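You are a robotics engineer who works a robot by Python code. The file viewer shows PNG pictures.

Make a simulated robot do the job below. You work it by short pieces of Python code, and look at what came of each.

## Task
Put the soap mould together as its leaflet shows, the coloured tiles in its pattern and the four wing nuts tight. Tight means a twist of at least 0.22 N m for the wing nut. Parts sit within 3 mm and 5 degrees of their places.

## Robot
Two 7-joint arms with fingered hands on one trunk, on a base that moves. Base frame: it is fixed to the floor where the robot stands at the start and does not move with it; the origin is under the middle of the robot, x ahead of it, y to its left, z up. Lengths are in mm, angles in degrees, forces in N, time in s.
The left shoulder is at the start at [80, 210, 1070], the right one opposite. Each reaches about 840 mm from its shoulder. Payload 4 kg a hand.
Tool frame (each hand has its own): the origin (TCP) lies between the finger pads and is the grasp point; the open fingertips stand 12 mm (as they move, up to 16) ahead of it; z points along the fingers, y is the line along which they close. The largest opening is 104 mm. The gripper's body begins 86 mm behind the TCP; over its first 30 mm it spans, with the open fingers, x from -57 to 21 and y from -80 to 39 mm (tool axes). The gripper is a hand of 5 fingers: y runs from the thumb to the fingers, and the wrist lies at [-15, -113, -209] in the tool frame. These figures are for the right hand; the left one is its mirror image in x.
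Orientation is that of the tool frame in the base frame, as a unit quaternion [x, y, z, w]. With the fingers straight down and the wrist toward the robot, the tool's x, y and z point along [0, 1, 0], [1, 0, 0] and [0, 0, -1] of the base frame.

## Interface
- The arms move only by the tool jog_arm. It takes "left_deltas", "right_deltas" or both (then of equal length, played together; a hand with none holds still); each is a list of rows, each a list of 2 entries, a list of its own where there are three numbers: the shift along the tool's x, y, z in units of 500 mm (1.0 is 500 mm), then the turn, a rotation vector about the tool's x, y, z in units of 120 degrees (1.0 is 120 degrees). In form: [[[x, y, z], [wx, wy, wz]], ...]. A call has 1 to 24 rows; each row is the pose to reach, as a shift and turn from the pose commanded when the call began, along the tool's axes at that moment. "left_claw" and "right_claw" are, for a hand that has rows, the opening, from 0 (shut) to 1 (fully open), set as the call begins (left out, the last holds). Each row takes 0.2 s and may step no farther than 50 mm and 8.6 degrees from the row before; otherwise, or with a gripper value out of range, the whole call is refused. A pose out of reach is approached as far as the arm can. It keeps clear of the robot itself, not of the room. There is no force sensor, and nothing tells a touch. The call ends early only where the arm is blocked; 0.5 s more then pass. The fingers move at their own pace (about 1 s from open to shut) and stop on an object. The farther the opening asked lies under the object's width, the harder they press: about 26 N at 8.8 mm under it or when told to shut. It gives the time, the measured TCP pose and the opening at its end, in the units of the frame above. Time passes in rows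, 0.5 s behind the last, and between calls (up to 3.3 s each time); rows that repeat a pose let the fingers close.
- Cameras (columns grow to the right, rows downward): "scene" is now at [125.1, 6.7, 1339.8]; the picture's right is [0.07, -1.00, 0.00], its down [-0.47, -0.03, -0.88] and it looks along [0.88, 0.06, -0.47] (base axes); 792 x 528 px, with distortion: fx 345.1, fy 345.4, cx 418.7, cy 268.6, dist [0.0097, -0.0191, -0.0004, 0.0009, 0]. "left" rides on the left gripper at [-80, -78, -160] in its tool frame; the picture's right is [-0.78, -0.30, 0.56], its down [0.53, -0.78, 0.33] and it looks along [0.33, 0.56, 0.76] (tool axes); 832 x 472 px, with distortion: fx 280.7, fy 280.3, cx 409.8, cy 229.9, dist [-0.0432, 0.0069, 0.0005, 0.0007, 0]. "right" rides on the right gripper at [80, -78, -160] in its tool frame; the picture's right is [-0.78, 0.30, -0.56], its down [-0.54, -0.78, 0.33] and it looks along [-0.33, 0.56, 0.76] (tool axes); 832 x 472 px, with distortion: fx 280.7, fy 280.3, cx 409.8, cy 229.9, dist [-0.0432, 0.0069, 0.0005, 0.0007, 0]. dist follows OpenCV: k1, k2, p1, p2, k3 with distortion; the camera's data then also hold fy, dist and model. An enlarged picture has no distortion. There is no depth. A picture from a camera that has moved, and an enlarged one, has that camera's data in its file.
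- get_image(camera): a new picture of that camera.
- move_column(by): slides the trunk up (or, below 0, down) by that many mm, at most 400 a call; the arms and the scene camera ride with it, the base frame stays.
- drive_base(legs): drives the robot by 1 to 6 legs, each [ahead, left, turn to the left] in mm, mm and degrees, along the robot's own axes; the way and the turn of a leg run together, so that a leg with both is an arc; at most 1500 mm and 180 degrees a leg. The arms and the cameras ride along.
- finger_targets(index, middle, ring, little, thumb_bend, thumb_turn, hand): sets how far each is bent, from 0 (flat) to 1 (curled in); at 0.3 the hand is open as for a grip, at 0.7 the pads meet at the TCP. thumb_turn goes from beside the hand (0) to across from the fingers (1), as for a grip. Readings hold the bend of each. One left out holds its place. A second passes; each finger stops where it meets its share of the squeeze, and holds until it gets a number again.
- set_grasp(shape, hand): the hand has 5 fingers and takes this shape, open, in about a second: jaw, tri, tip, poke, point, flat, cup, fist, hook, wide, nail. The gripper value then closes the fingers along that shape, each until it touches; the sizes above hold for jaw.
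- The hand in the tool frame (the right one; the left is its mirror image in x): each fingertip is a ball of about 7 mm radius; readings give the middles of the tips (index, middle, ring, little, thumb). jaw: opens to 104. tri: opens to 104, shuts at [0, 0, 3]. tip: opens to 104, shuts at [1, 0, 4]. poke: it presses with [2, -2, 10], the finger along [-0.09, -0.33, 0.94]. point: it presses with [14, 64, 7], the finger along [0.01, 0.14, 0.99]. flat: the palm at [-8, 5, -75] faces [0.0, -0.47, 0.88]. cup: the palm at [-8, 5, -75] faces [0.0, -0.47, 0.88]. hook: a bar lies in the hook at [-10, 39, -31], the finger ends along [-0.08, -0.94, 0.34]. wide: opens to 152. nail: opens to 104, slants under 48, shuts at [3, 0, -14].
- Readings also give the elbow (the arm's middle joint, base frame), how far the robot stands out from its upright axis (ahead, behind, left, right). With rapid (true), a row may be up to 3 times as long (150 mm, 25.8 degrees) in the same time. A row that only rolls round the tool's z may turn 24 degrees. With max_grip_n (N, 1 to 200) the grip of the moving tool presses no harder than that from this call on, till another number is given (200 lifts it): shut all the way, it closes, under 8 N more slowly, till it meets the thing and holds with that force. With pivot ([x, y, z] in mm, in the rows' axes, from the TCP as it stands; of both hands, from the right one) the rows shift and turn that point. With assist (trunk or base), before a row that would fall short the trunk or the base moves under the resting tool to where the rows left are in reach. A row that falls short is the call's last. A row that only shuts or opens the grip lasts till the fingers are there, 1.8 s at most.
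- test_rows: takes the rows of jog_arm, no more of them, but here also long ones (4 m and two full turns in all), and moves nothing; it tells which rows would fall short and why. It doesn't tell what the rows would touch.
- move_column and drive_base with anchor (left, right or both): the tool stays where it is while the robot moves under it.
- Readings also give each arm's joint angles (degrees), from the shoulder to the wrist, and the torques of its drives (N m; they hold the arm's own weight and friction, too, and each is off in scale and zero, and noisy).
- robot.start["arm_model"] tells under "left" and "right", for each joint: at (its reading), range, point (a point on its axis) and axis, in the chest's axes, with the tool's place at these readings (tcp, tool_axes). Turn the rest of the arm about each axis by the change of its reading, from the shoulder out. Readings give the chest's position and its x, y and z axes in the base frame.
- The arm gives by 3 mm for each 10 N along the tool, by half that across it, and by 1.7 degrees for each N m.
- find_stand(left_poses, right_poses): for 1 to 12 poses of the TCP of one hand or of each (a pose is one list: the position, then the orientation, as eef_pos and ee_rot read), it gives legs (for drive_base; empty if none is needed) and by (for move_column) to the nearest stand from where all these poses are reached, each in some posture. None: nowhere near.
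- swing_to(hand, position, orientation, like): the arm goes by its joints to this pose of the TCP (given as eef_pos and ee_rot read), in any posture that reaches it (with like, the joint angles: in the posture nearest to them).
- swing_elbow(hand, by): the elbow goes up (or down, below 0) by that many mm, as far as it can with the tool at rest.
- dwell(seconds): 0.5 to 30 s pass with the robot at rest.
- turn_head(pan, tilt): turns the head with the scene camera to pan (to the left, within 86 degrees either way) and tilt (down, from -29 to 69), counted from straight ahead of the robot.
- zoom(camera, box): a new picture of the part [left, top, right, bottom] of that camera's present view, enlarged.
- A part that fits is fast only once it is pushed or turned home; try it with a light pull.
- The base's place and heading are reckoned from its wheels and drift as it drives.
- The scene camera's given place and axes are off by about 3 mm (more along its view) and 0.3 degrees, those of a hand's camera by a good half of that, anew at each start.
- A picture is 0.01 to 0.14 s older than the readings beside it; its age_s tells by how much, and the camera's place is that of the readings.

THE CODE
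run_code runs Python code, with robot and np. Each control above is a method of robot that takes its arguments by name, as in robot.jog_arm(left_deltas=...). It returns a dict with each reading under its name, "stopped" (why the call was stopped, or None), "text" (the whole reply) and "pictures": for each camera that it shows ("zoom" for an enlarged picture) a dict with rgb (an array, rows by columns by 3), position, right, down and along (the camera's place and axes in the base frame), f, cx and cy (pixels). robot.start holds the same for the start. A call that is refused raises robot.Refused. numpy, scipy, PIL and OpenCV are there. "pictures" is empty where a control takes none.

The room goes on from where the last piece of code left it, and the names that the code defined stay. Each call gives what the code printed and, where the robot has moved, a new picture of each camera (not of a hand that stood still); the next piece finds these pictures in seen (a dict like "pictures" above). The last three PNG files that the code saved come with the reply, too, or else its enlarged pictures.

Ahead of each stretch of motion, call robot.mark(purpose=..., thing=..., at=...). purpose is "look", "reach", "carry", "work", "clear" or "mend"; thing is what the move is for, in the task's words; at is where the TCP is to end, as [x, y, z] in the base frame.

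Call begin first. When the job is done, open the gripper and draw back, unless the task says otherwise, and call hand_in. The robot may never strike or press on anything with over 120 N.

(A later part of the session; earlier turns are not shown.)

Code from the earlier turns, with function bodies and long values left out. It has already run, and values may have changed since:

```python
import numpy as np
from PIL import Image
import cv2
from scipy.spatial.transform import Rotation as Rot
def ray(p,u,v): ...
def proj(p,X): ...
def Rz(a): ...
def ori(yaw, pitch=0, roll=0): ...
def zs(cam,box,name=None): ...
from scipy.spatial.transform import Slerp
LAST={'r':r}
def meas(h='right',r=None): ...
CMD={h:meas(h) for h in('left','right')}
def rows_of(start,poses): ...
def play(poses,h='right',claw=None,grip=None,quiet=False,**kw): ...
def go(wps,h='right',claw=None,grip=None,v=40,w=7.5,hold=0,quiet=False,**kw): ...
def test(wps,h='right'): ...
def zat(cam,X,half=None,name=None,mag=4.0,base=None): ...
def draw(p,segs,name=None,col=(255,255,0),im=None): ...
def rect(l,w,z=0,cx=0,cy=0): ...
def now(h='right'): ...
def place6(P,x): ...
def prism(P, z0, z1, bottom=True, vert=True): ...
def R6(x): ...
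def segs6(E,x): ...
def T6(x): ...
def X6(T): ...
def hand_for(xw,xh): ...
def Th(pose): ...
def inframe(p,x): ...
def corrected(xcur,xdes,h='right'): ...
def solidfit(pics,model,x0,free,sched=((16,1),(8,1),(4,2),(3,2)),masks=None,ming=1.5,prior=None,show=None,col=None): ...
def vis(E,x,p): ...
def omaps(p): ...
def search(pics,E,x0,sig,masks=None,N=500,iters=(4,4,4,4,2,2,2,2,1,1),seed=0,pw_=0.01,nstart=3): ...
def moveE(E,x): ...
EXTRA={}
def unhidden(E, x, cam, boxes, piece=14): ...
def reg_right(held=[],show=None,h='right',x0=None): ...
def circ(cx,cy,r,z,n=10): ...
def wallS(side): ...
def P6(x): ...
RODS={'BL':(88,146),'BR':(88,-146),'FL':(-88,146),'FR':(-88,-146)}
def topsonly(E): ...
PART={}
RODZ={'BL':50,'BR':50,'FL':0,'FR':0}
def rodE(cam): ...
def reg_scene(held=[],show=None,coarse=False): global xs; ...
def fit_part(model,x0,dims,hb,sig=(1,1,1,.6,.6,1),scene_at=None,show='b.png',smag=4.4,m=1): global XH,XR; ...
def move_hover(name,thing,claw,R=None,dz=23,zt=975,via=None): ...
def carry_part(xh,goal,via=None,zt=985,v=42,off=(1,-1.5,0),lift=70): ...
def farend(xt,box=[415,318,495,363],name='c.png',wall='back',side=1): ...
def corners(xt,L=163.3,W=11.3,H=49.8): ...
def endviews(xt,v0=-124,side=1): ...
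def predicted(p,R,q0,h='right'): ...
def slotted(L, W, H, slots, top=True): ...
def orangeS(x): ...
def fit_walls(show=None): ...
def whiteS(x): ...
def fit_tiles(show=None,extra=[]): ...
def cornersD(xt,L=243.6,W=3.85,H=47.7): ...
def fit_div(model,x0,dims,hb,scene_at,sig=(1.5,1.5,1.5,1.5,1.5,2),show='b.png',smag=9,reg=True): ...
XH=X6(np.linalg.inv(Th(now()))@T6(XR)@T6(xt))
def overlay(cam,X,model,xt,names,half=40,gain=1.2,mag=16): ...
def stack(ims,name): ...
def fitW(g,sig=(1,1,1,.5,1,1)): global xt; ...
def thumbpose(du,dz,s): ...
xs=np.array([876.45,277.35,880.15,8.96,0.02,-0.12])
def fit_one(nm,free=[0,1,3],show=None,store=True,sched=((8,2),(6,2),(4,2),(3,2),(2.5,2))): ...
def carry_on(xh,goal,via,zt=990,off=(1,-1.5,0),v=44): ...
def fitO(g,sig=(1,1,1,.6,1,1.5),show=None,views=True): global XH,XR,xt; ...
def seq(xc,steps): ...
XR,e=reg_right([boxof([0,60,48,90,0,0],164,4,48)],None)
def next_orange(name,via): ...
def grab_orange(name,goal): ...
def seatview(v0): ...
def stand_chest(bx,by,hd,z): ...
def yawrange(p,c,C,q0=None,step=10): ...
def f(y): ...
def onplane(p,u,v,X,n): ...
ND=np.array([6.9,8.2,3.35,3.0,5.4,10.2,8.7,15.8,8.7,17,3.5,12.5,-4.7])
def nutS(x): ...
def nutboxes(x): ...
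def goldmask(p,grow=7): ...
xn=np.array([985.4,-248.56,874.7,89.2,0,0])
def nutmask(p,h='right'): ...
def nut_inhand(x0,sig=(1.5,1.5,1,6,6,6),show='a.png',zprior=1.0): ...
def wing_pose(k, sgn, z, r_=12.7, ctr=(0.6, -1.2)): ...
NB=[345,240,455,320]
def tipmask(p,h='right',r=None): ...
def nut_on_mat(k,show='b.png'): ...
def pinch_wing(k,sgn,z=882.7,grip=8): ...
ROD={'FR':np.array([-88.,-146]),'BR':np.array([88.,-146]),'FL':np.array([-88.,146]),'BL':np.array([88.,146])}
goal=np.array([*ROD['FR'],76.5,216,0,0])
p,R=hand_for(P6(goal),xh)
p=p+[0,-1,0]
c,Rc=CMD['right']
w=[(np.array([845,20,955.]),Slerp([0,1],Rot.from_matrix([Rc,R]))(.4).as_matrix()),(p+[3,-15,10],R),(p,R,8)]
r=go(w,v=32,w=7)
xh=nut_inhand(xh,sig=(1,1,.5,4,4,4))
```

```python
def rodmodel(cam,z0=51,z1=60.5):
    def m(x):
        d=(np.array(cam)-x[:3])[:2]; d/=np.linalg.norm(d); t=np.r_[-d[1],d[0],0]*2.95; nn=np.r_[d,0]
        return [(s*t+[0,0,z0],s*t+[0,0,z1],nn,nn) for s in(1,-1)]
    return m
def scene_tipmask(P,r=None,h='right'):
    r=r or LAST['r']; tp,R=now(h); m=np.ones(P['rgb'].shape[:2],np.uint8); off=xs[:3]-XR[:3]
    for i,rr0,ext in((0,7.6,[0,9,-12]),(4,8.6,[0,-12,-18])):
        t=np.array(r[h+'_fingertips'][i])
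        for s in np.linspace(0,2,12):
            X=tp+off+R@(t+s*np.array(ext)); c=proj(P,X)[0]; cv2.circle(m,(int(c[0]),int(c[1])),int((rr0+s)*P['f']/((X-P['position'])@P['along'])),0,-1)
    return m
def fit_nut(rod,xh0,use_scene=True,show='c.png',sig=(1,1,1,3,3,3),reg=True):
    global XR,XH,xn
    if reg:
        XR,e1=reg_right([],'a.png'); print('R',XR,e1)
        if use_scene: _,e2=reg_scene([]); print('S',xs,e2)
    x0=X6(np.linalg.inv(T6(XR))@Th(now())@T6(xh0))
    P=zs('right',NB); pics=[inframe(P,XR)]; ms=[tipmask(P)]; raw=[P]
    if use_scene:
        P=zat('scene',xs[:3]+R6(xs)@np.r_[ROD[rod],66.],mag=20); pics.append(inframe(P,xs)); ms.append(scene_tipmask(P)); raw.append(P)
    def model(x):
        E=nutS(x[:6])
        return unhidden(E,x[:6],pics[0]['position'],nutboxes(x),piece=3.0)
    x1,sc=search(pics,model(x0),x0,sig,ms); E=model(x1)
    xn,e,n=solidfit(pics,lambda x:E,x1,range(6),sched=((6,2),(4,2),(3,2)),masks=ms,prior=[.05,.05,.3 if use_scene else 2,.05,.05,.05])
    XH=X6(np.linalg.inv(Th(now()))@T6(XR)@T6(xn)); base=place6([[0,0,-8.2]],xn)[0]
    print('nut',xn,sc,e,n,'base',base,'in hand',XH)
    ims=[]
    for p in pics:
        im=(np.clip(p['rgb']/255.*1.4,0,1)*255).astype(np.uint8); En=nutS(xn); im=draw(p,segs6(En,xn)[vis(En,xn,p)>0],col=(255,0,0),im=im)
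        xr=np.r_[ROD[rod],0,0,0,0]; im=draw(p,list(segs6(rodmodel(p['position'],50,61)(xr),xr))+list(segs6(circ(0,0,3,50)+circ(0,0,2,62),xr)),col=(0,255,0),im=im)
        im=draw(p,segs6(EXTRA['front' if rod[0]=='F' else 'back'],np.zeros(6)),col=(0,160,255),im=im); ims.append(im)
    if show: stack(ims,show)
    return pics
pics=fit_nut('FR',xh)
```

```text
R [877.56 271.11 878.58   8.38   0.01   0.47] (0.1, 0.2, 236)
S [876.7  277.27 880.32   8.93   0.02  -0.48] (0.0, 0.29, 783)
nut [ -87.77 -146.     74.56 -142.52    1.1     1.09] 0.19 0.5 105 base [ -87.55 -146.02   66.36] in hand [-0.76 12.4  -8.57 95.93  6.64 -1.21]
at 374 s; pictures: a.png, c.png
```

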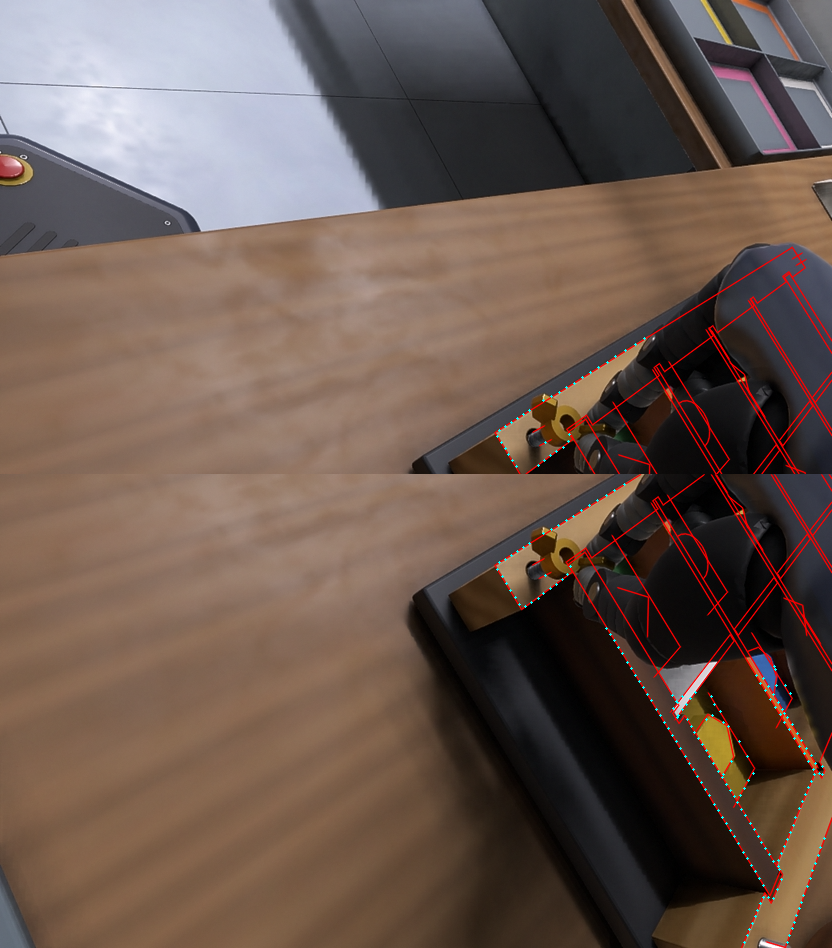

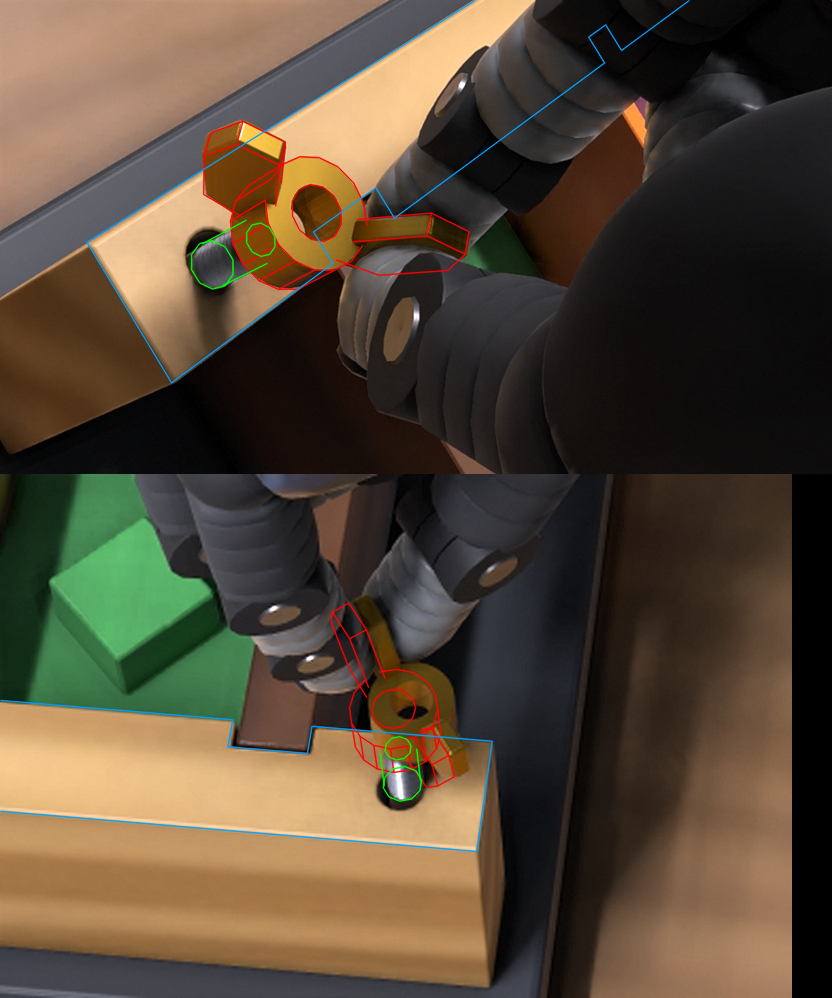

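```python
def tri2(obs):
    A=np.zeros((3,3));b=np.zeros(3)
    for p,u,v in obs:
        o,d=ray(p,u,v); d=d/np.linalg.norm(d); M=np.eye(3)-np.outer(d,d); A+=M;b+=M@o
    X=np.linalg.solve(A,b); return X,[np.round(proj(p,[X])[0]-[u,v],1) for p,u,v in obs]
print(tri2([(pics[0],316,212),(pics[1],412,224)]))
print(pics[0]['position'], now()[0])
P=zs('right',[280,225,470,345]); q=inframe(P,XR); im=P['rgb'].copy()
E=moveE(wallS(1)(PART['front']),PART['front']); im=draw(q,segs6(E,np.zeros(6)),col=(255,0,0),im=im)
im=draw(q,segs6(prism(rect(214,333),-19,0),np.zeros(6)),'d.png',col=(0,255,0),im=im)
```

```text
(array([ -88.17, -149.39,   79.13]), [array([0.5, 0.1]), array([0.5, 0.2])])
[-100.56 -263.72  232.44] [822.08 121.67 962.71]
at 374 s; pictures: d.png
```

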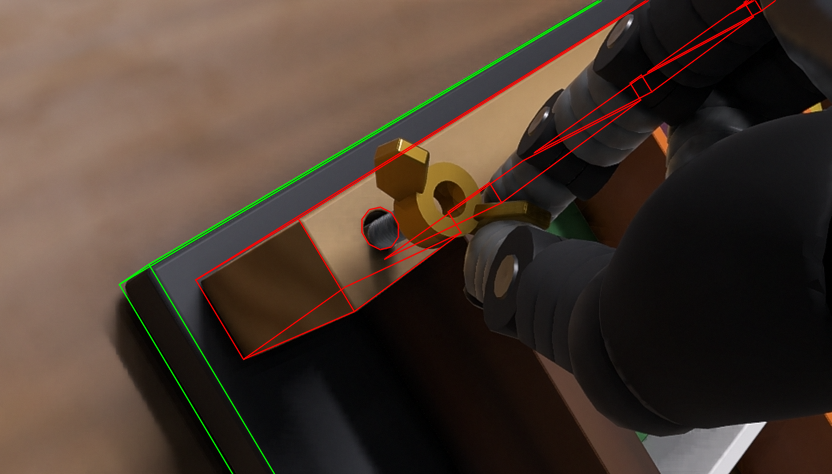

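```python
ND0=ND.copy()
def edge_score(p,segs,m=None):
    om=omaps(p)[1]; a=proj(p,segs[:,0]); b=proj(p,segs[:,1]); c=(a+b)/2; k=np.round((np.arctan2(b[:,1]-a[:,1],b[:,0]-a[:,0])+np.pi/2)/(np.pi/12)).astype(int)%12
    u=np.clip(c[:,0].round().astype(int),0,om.shape[2]-1); v=np.clip(c[:,1].round().astype(int),0,om.shape[1]-1)
    return np.minimum(om[k,v,u],.8)
def fit_nut(rod,xh0,use_scene=True,show='c.png',sig=(1,1,.3,3,3,3),reg=True,zlock=True):
    global XR,XH,xn
    if reg:
        XR,e1=reg_right([],None); print('R',XR,e1)
        if use_scene: _,e2=reg_scene([]); print('S',xs,e2)
    x0=X6(np.linalg.inv(T6(XR))@Th(now())@T6(xh0))
    P=zs('right',NB); pics=[inframe(P,XR)]; ms=[tipmask(P)]
    model=lambda x,p:unhidden(nutS(x[:6]),x[:6],p['position'],nutboxes(x),piece=2.5)
    x1,sc=search(pics,model(x0,pics[0]),x0,sig,ms); E=model(x1,pics[0])
    xn,e,n=solidfit(pics,lambda x:E,x1,range(6),sched=((6,2),(4,2),(3,2)),masks=ms,prior=[.05,.05,3,.05,.05,.05])
    if use_scene:
        P=zat('scene',xs[:3]+R6(xs)@np.r_[ROD[rod],66.],mag=20); q=inframe(P,xs); pics.append(q); o=pics[0]['position']
        E=model(xn,q); E=[e_ for e_,v in zip(E,vis(E,xn,q)) if v>0]; om=omaps(q)[2]; best=[]
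        for s in np.arange(.95,1.04,.001):
            for dz in(-.6,-.3,0,.3,.6):
                y=xn.copy(); y[:3]=o+(xn[:3]-o)*s; d=np.cross(xn[:3]-o,q['along']); y[:3]+=dz*d/np.linalg.norm(d)
                sg=segs6(E,y); a=proj(q,sg[:,0]); b=proj(q,sg[:,1]); c=(a+b)/2; k=np.round((np.arctan2(b[:,1]-a[:,1],b[:,0]-a[:,0])+np.pi/2)/(np.pi/12)).astype(int)%12
                best.append((np.minimum(om[k,c[:,1].round().astype(int).clip(0,523),c[:,0].round().astype(int).clip(0,791)],.8).mean(),s,dz))
        sc2,s,dz=max(best); print('depth scale',round(s,3),dz,round(sc2,3)); xn[:3]=o+(xn[:3]-o)*s; LAST['s']=s
    XH=X6(np.linalg.inv(Th(now()))@T6(XR)@T6(xn)); base=place6([[0,0,-ND[1]]],xn)[0]
    print('nut',xn,sc,e,n,'base',base,'in hand',XH)
    ims=[]
    for p in pics:
        im=(np.clip(p['rgb']/255.*1.4,0,1)*255).astype(np.uint8); En=nutS(xn); im=draw(p,segs6(En,xn)[vis(En,xn,p)>0],col=(255,0,0),im=im)
        xr=np.r_[ROD[rod],0,0,0,0]; im=draw(p,list(segs6(rodmodel(p['position'],50,61)(xr),xr))+list(segs6(circ(0,0,3,50)+circ(0,0,2,62),xr)),col=(0,255,0),im=im)
        im=draw(p,segs6(EXTRA['front' if rod[0]=='F' else 'back'],np.zeros(6)),col=(0,160,255),im=im); ims.append(im)
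    if show: stack(ims,show)
    return pics
pics=fit_nut('FR',xh,reg=False)
ND=ND0*LAST['s']; print(ND)
pics=fit_nut('FR',XH,reg=False)
```

```text
depth scale 0.972 0 0.402
nut [ -88.11 -149.07   78.64 -142.93    0.73    1.1 ] 0.3 0.32 77 base [ -87.92 -149.06   70.44] in hand [-2.78 14.17 -4.21 95.52  6.29 -1.17]
[ 6.71  7.97  3.26  2.92  5.25  9.91  8.46 15.36  8.46 16.52  3.4  12.15 -4.57]
depth scale 1.0 0 0.418
nut [ -88.11 -149.09   78.67 -142.95    0.73    1.12] 0.3 0.33 74 base [ -87.92 -149.07   70.7 ] in hand [-2.79 14.18 -4.17 95.5   6.28 -1.15]
at 374 s; pictures: c.png
```

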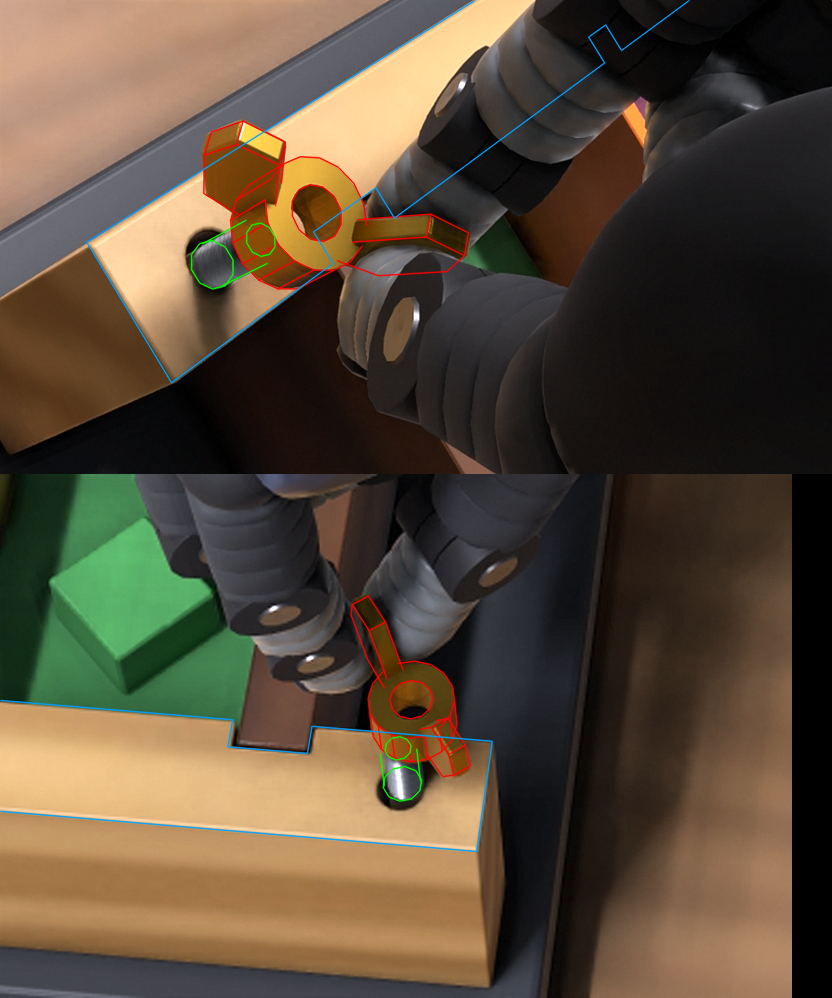

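```python
ROD['FR']=np.array([-88.1,-146.15])
g=np.array([*ROD['FR'],71.6,xn[3],0,0]); g1=g+[0,-.3,3,0,0,0]
r=go([corrected(xn,g1)+(3,),corrected(xn,g)+(2,)],w=1); print(r['right_fingertips'])
pics=fit_nut('FR',XH)
```

```text
right t=375.0 cam-tcp [820.76 125.07 957.4 ] yaw 129.9 errcam [-0.64  0.44  0.43] errmeas [-0.7   0.97 -0.26] rot [ 0.01 -0.05  0.26] grip 0.0 q [16, 19, 7, 81, 42, -107, -93] tq [-0.11, 10.62, 0.06, 5.5, 0.69, -0.07, 0.03] 
[[1.3, 5.8, 3.6], [-9.0, -1.9, -59.2], [-25.3, -4.7, -65.1], [-36.7, -6.4, -71.1], [-0.1, -7.2, 2.5]]
R [877.18 272.59 880.06   8.34   0.1    0.35] (0.09, 0.2, 221)
S [876.77 277.29 880.33   8.93   0.01  -0.49] (0.0, 0.29, 771)
depth scale 1.004 0 0.394
nut [ -88.54 -146.69   72.13 -142.87   -0.24   -0.27] 0.3 0.33 78 base [ -88.59 -146.69   64.16] in hand [-2.56 14.02 -4.62 95.5   5.97 -1.31]
at 375 s; pictures: scene, right, c.png
```

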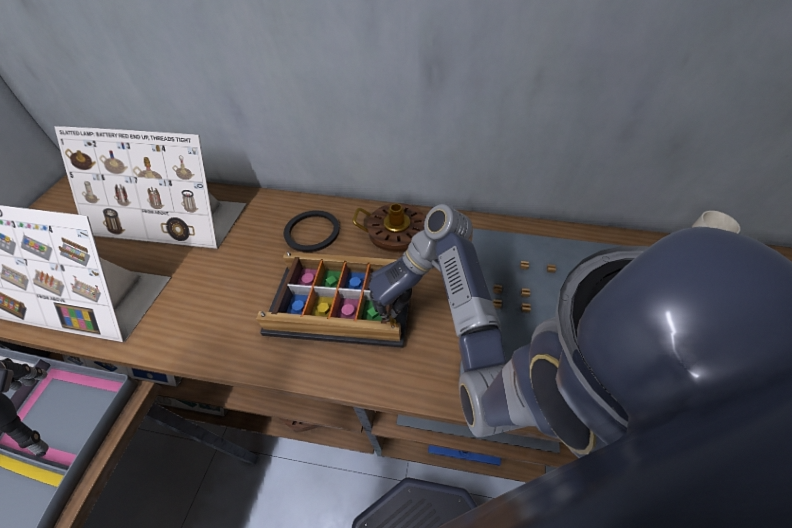

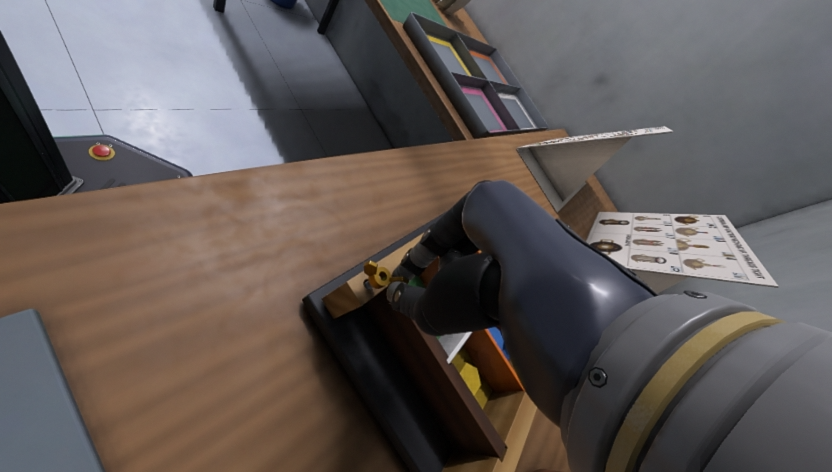

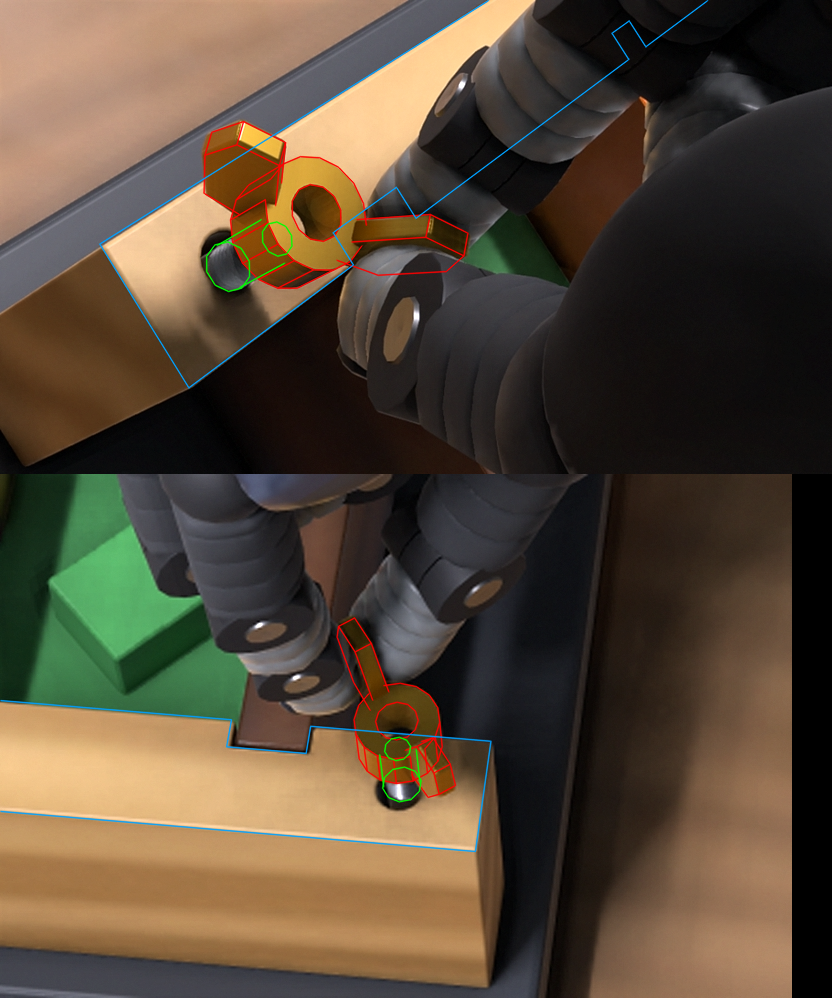

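```python
g=np.array([*ROD['FR'],67.0,xn[3],0,0]); g1=g+[-.1,-.1,3.8,0,0,0]
r=go([corrected(xn,g1)+(1.2,),corrected(xn,g)+(1.3,)],w=1); print(r['right_fingertips'])
pics=fit_nut('FR',XH,sig=(1,1,1,4,6,6))
```

```text
right t=376.5 cam-tcp [822.27 125.3  950.99] yaw 129.9 errcam [ 0.55  0.07 -0.92] errmeas [-0.12  0.27 -0.  ] rot [-0.16  0.21  0.24] grip 0.0 q [16, 19, 7, 80, 42, -106, -94] tq [-0.3, 9.69, 0.14, 5.7, 0.73, -0.15, 0.0] 
[[1.3, 5.8, 3.6], [-9.0, -1.9, -59.2], [-25.3, -4.7, -65.1], [-36.7, -6.4, -71.1], [-0.1, -7.2, 2.5]]
R [879.2  272.19 878.19   8.26  -0.08   0.25] (0.08, 0.23, 204)
S [876.75 277.24 880.34   8.93   0.02  -0.5 ] (0.0, 0.3, 780)
depth scale 1.005 0 0.403
nut [ -88.49 -146.23   66.96 -142.48    0.09   -0.42] 0.31 0.34 78 base [ -88.53 -146.28   58.99] in hand [-2.57 13.85 -4.94 95.82  6.32 -1.51]
at 377 s; pictures: scene, right, c.png
```

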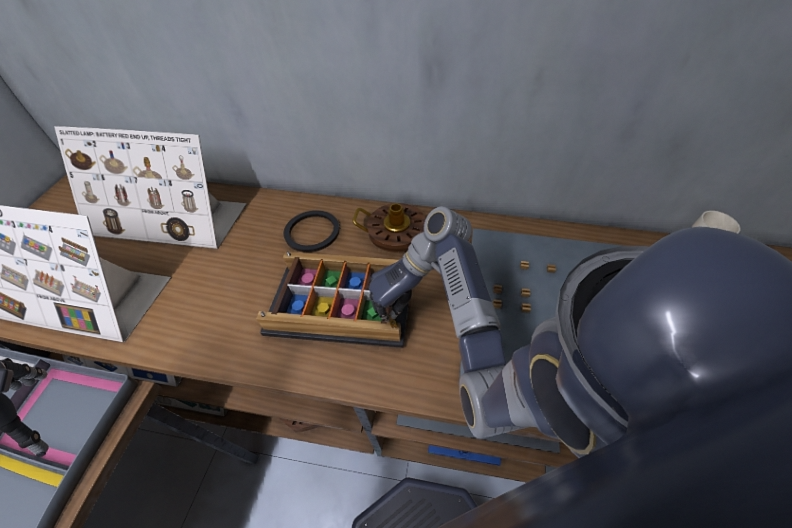

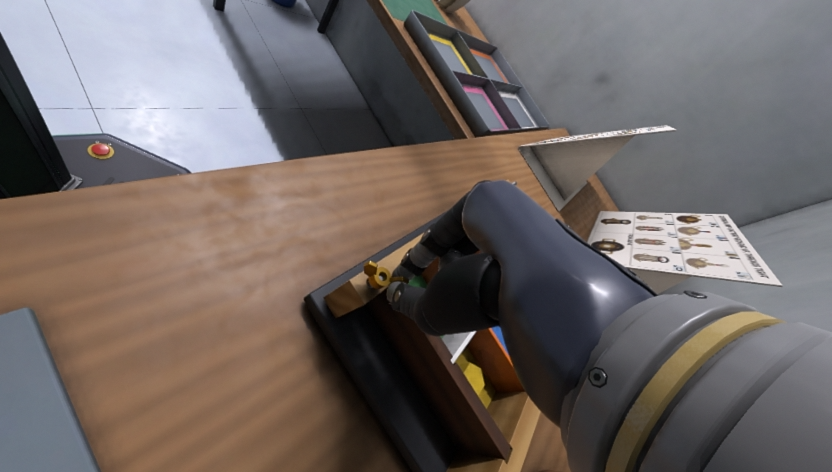

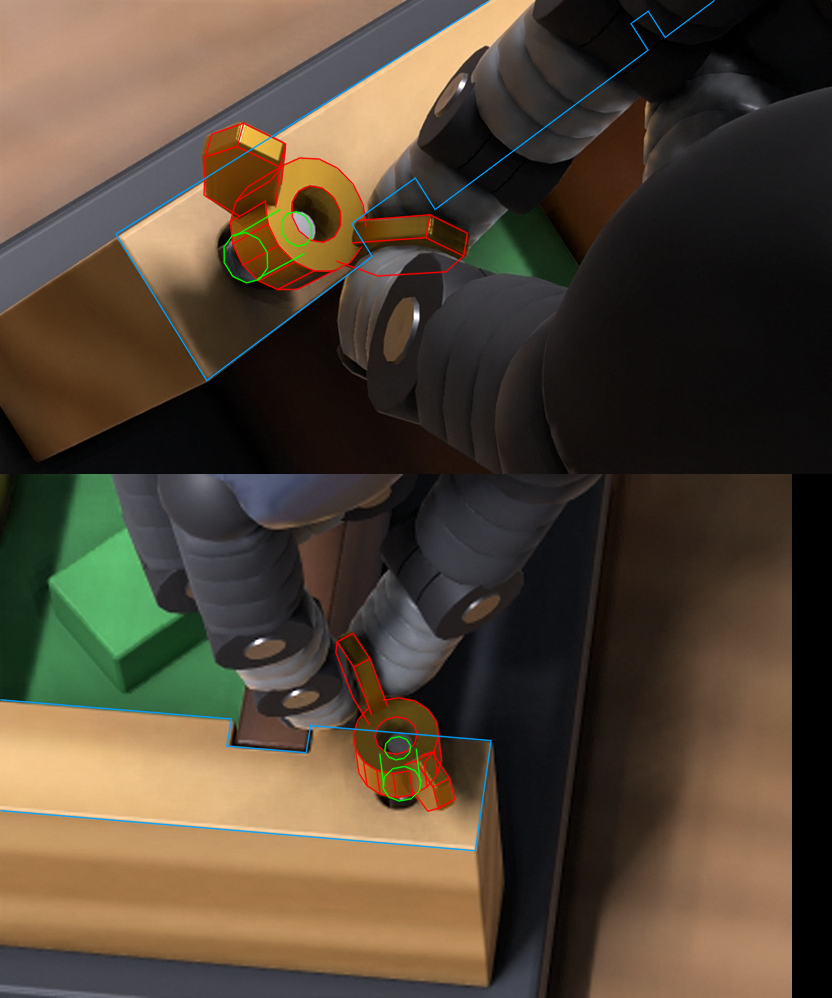

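```python
import inspect
P=robot.get_image(camera='scene')['pictures']['scene']; Image.fromarray(P['rgb']).save('a.png')
P=robot.get_image(camera='right')['pictures']['right']; Image.fromarray(P['rgb']).save('b.png')
_=fit_nut('FR',XH)
import os; print(sorted(os.listdir('.')))
```

```text
R [879.19 272.16 878.17   8.27  -0.1    0.26] (0.08, 0.22, 206)
S [876.75 277.24 880.35   8.92   0.02  -0.51] (0.0, 0.3, 781)
depth scale 1.001 0 0.389
nut [ -88.47 -146.22   66.9  -142.44    0.33   -0.13] 0.31 0.36 81 base [ -88.46 -146.26   58.93] in hand [-2.58 13.83 -4.97 95.89  6.57 -1.24]
['.link', '.mark', '.new', '.shown', 'a.png', 'b.png', 'c.png', 'd.png', 'e.png', 'now.json', 'pics', 'printed.txt']
at 377 s; pictures: a.png, b.png, c.png
```

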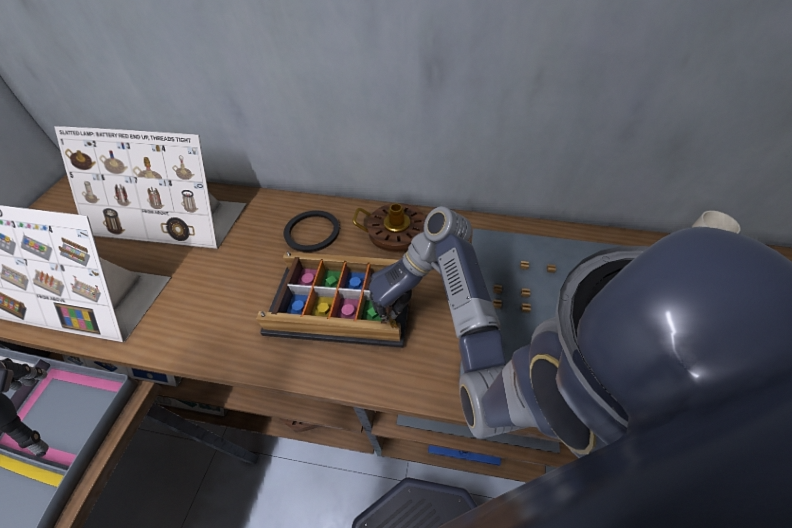

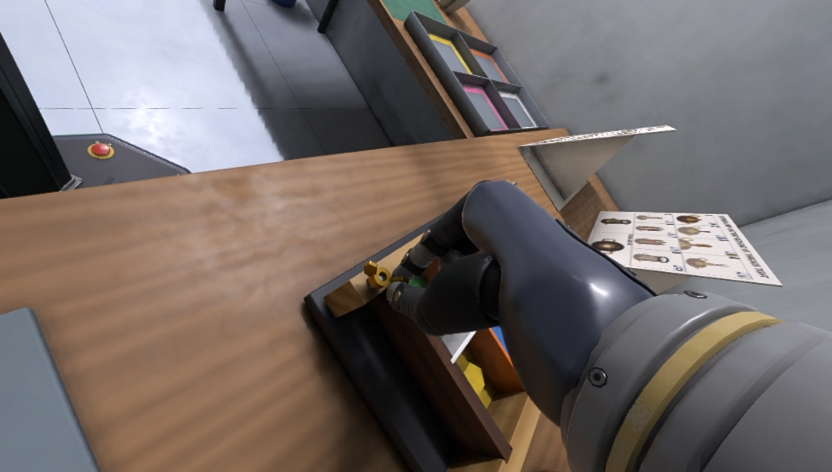

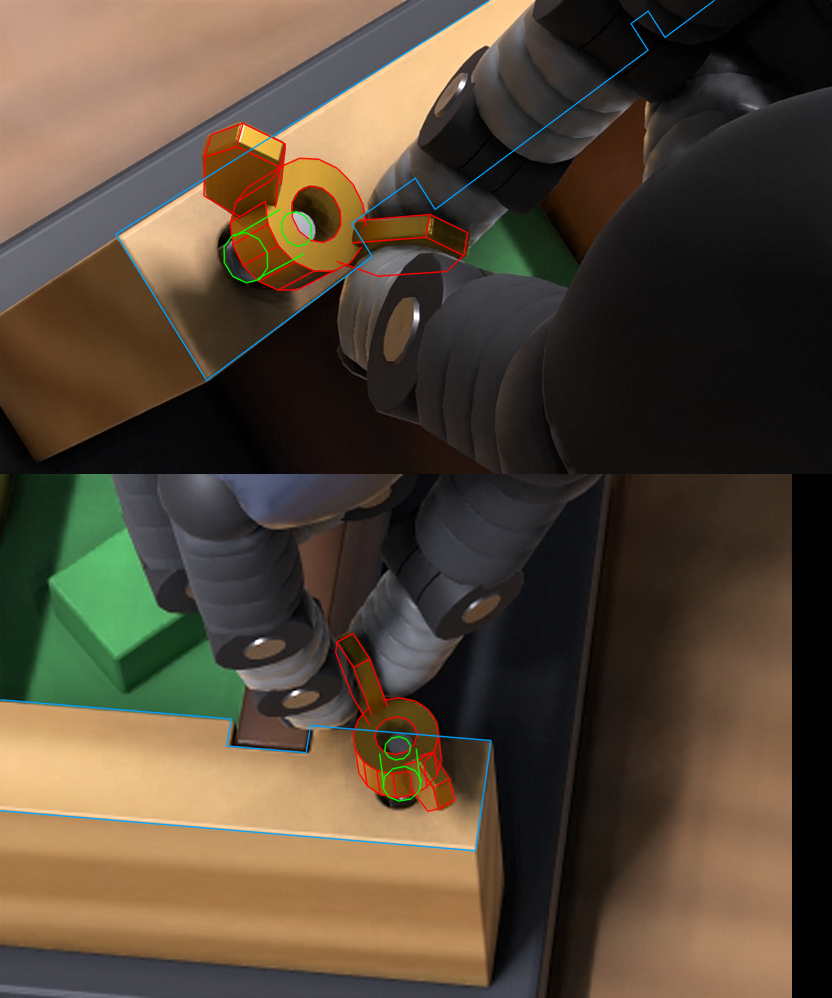

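```python
goal=np.r_[ROD['FR'],xn[2]-3.0,xn[3],0,0]
t=corrected(xn,goal)
robot.mark(purpose='carry',thing='first wing nut',at=t[0].round(1).tolist())
r=go([(t[0],t[1],1.5)])
print(r['right_joint torques'],r['right_fingertips'],r['right_eef_pos'],CMD['right'][0])
_=fit_nut('FR',XH)
```

```text
right t=377.2 cam-tcp [821.28 126.85 948.85] yaw 129.8 errcam [-0.81  1.54 -0.08] errmeas [-0.29  0.09 -0.14] rot [-0.05  0.27  0.2 ] grip 0.0 q [16, 19, 7, 80, 42, -106, -95] tq [0.0, 9.82, 0.39, 5.71, 0.81, -0.09, -0.01] 
[0.0, 9.82, 0.39, 5.71, 0.81, -0.09, -0.01] [[1.3, 5.8, 3.6], [-9.0, -1.9, -59.2], [-25.3, -4.7, -65.1], [-36.7, -6.4, -71.1], [-0.1, -7.2, 2.5]] [821.8, 125.4, 948.8] [822.09 125.31 948.94]
R [878.01 273.8  879.08   8.23   0.04   0.31] (0.07, 0.23, 181)
S [876.7  277.17 880.34   8.92   0.02  -0.5 ] (0.0, 0.31, 787)
depth scale 1.001 0 0.44
nut [ -88.24 -146.3    64.13 -142.19    0.12   -0.15] 0.32 0.34 77 base [ -88.24 -146.32   56.16] in hand [-2.68 13.88 -4.9  96.12  6.68 -1.4 ]
at 377 s; pictures: scene, c.png
```

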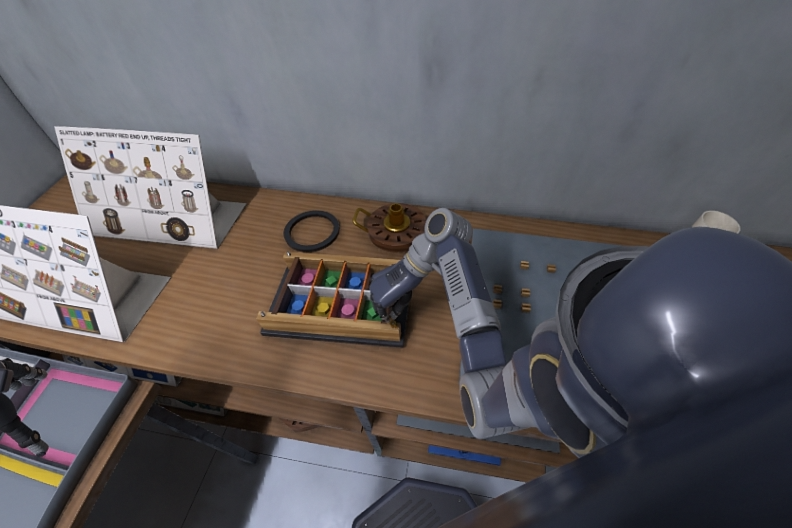

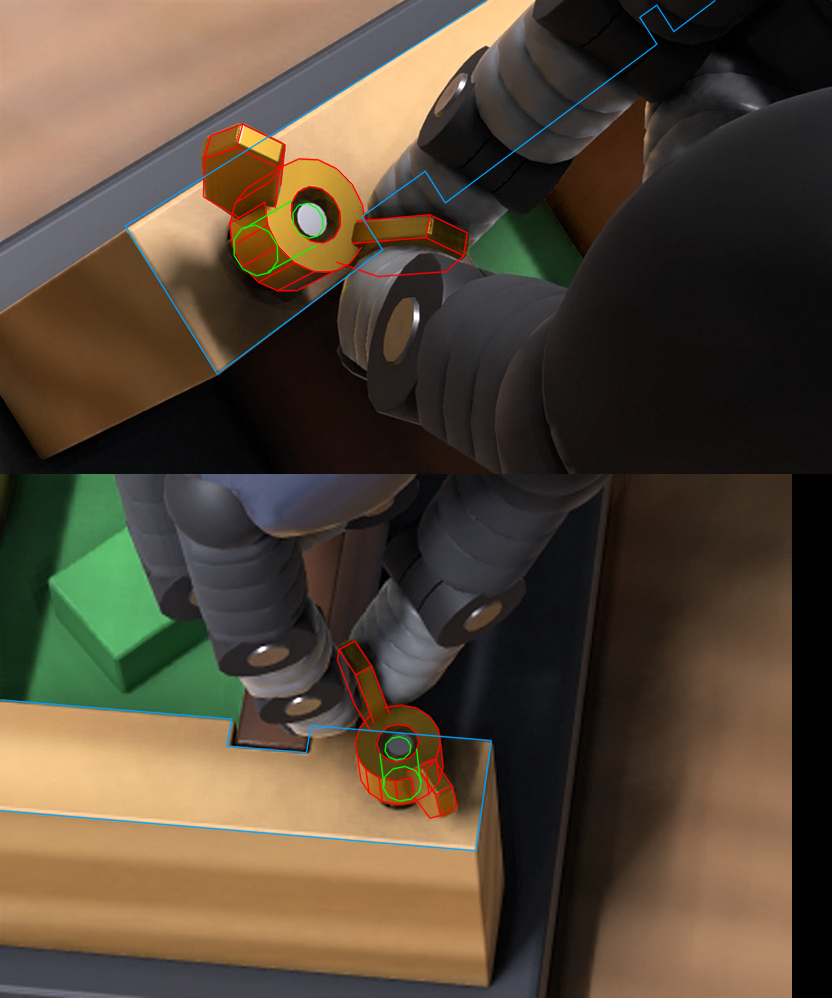

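```python
goal=np.r_[ROD['FR'],xn[2]-3.0,xn[3],0,0]
t=corrected(xn,goal)
robot.mark(purpose='carry',thing='first wing nut',at=t[0].round(1).tolist())
r=go([(t[0],t[1],1.5)])
print(r['right_joint torques'],r['right_fingertips'],r['right_eef_pos'],CMD['right'][0])
_=fit_nut('FR',XH)
```

```text
right t=377.9 cam-tcp [821.06 126.17 946.2 ] yaw 129.9 errcam [-1.14  0.71  0.23] errmeas [-0.9   0.24 -0.27] rot [-0.08  0.16  0.23] grip 0.0 q [16, 19, 7, 79, 42, -105, -95] tq [-0.15, 9.26, 0.1, 5.5, 0.67, -0.04, 0.0] 
[-0.15, 9.26, 0.1, 5.5, 0.67, -0.04, 0.0] [[1.7, 4.6, 3.4], [-9.0, -1.9, -59.2], [-25.3, -4.7, -65.1], [-36.7, -6.4, -71.1], [-0.2, -8.1, 3.5]] [821.3, 125.7, 945.7] [822.2  125.46 945.97]
R [878.03 273.   878.62   8.15   0.02   0.09] (0.06, 0.18, 178)
S [876.76 277.24 880.36   8.92   0.02  -0.51] (0.0, 0.3, 782)
depth scale 1.003 0 0.438
nut [ -87.85 -146.44   62.02 -141.47    0.01    0.17] 0.3 0.3 76 base [ -87.83 -146.42   54.05] in hand [-2.91 13.84 -5.04 96.76  6.71 -1.21]
at 378 s; pictures: scene, c.png
```

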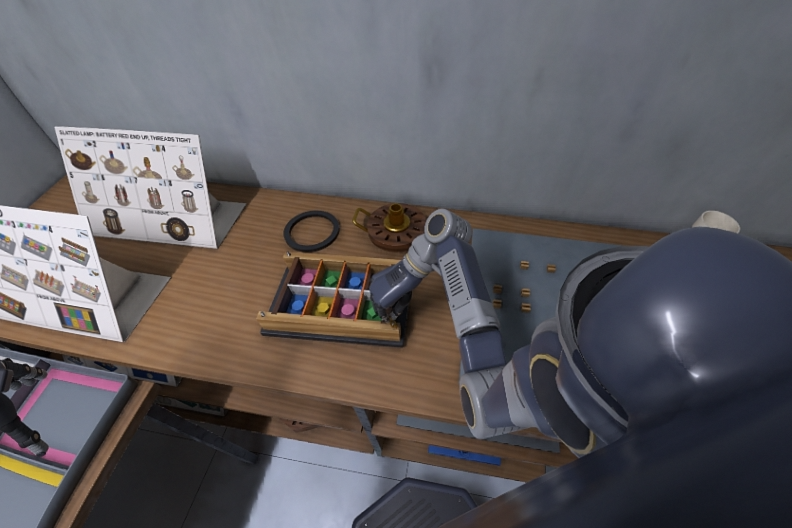

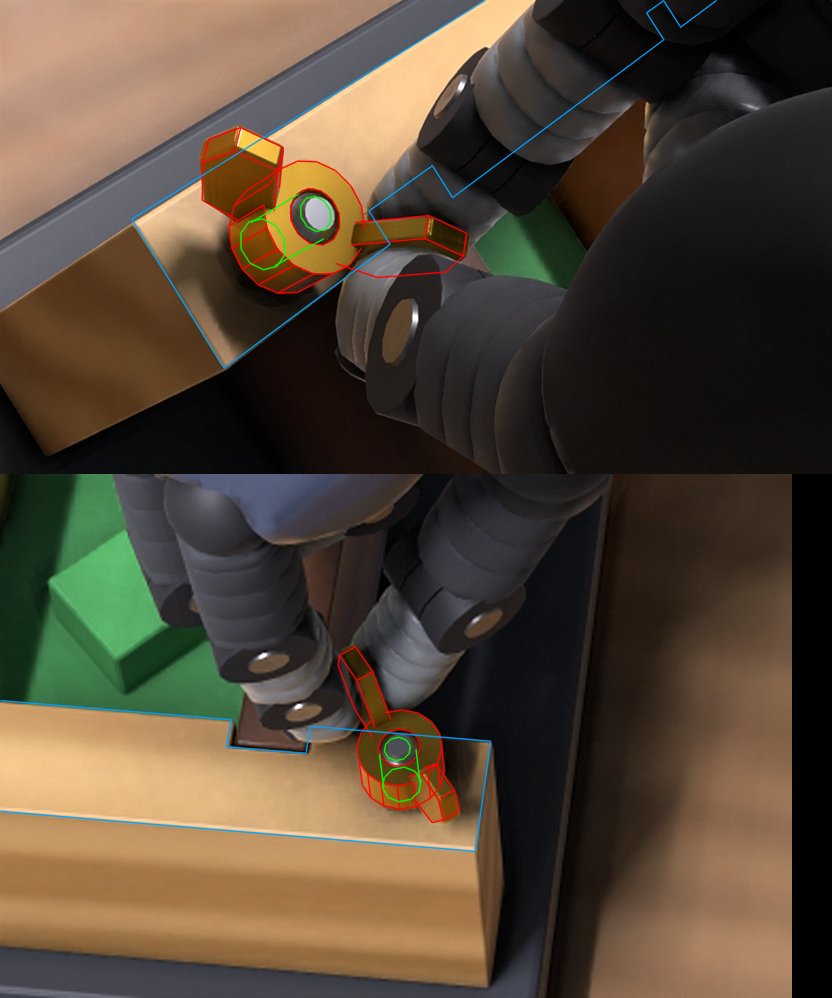

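```python
def about(c,dyaw,dz=0.,w=8.0,start=None,ease=True):
    p0,R0_=start or CMD['right']; n=int(np.ceil(abs(dyaw)/w))
    st=np.r_[0.5,np.ones(max(n-1,1)),0.5] if ease and n>2 else np.ones(n)
    t=np.cumsum(st)/st.sum(); c=np.r_[c[:2],0.]
    return [(c+Rz(dyaw*s)@(p0-c)+[0,0,dz*s],Rz(dyaw*s)@R0_) for s in t]
CEN=(Th(CMD['right'])@T6(XH))[:3,3]; print(CEN,(Th(now())@T6(XH))[:3,3],(Th(meas())@T6(XH))[:3,3])
ps=about(CEN,-90,-0.5)
print(robot.test_rows(right_deltas=rows_of(CMD['right'],ps))['text'])
robot.mark(purpose='work',thing='first wing nut',at=ps[-1][0].round(1).tolist())
r=play(ps)
print(r['right_joint torques'],r['right_fingertips'],r['right_eef_pos'],CMD['right'][0])
_=fit_nut('FR',XH)
```

```text
[813.05 114.92 940.46] [811.93 115.58 940.73] [812.13 115.13 940.27]
every row is in reach
right fingertips at the last pose, as now bent (base frame): [[827.0, 111.0, 941.0], [821.0, 94.0, 1003.0], [829.0, 80.0, 1009.0], [835.0, 69.0, 1015.0], [817.0, 102.0, 941.0]]
right t=380.9 cam-tcp [823.43 107.63 946.26] yaw 39.7 errcam [-0.16  1.87  0.78] errmeas [0.71 0.84 1.03] rot [0.2  0.05 0.05] grip 0.0 q [10, -14, -7, 111, -8, -53, 8] tq [-0.51, 2.31, -0.27, 5.9, -0.1, 0.34, 0.01] 
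[-0.51, 2.31, -0.27, 5.9, -0.1, 0.34, 0.01] [[0.4, 6.2, 4.1], [-9.0, -1.9, -59.2], [-25.1, -4.3, -64.7], [-36.7, -6.4, -71.1], [0.0, -6.4, 1.6]] [824.3, 106.6, 946.5] [823.59 105.76 945.47]
R [877.78 273.15 878.78   8.47  -0.    -0.1 ] (0.23, 0.34, 700)
S [876.7  277.22 880.37   8.93   0.02  -0.5 ] (0.0, 0.32, 912)
depth scale 0.998 0 0.251
nut [ -88.68 -146.51   62.95  136.59   -0.35   -0.78] 0.26 0.36 67 base [ -88.72 -146.4    54.98] in hand [ -4.86  13.42  -4.   105.18   6.14  -3.01]
at 381 s; pictures: scene, right, c.png
```

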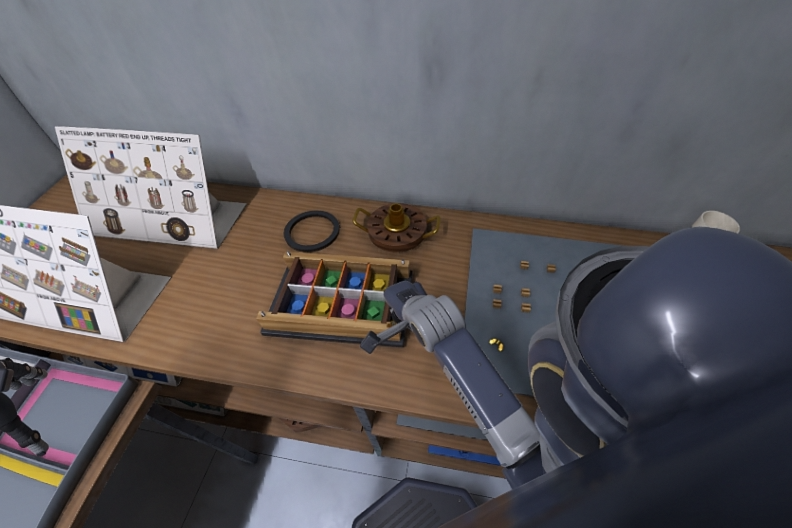

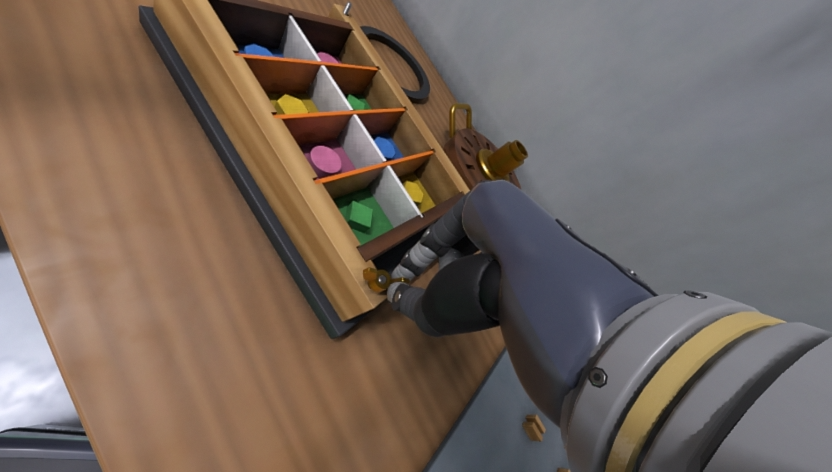

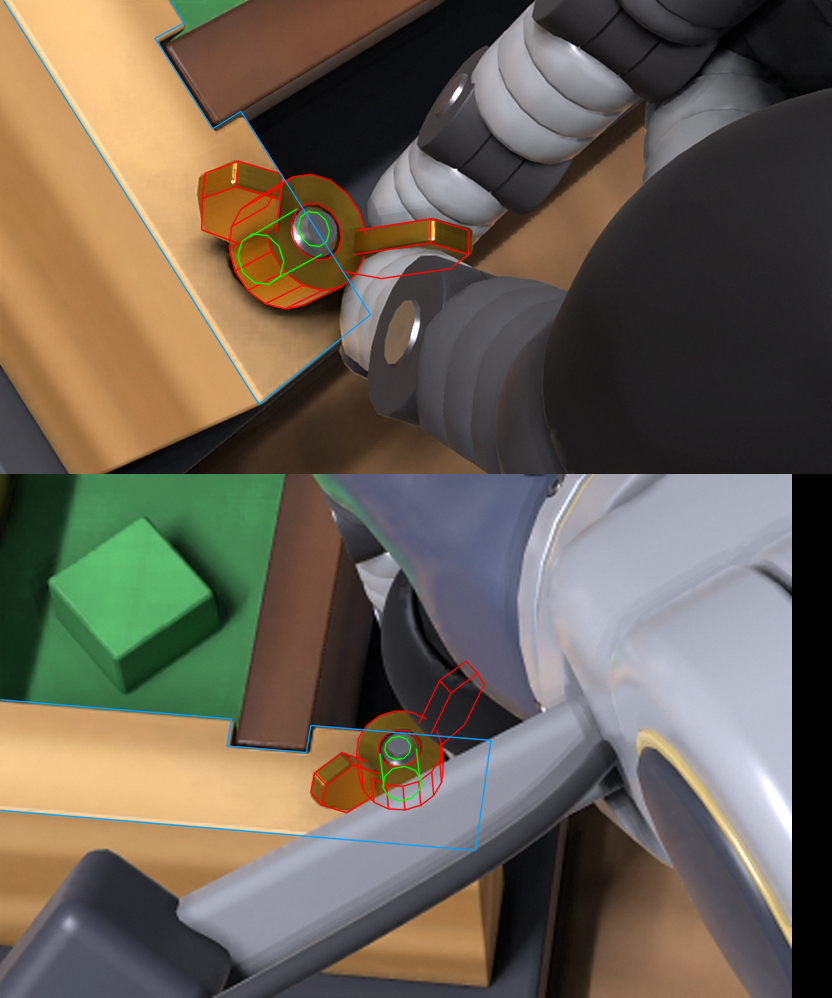

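```python
A=zs('right',[366,265,406,295])['rgb']
PN0=zat('scene',[860,-115,872],mag=20)
B=zs('scene',[0,225,130,345])['rgb']
Image.fromarray(A).save('a.png'); Image.fromarray(np.clip(PN0['rgb']*1.3,0,255).astype(np.uint8)).save('b.png'); Image.fromarray(B).save('c.png')
print(sorted(os.listdir('pics'))[-5:],len(os.listdir('pics')))
```

```text
['997_left.png', '997_right.json', '997_right.png', '997_scene.json', '997_scene.png'] 3962
at 381 s; pictures: a.png, b.png, c.png
```

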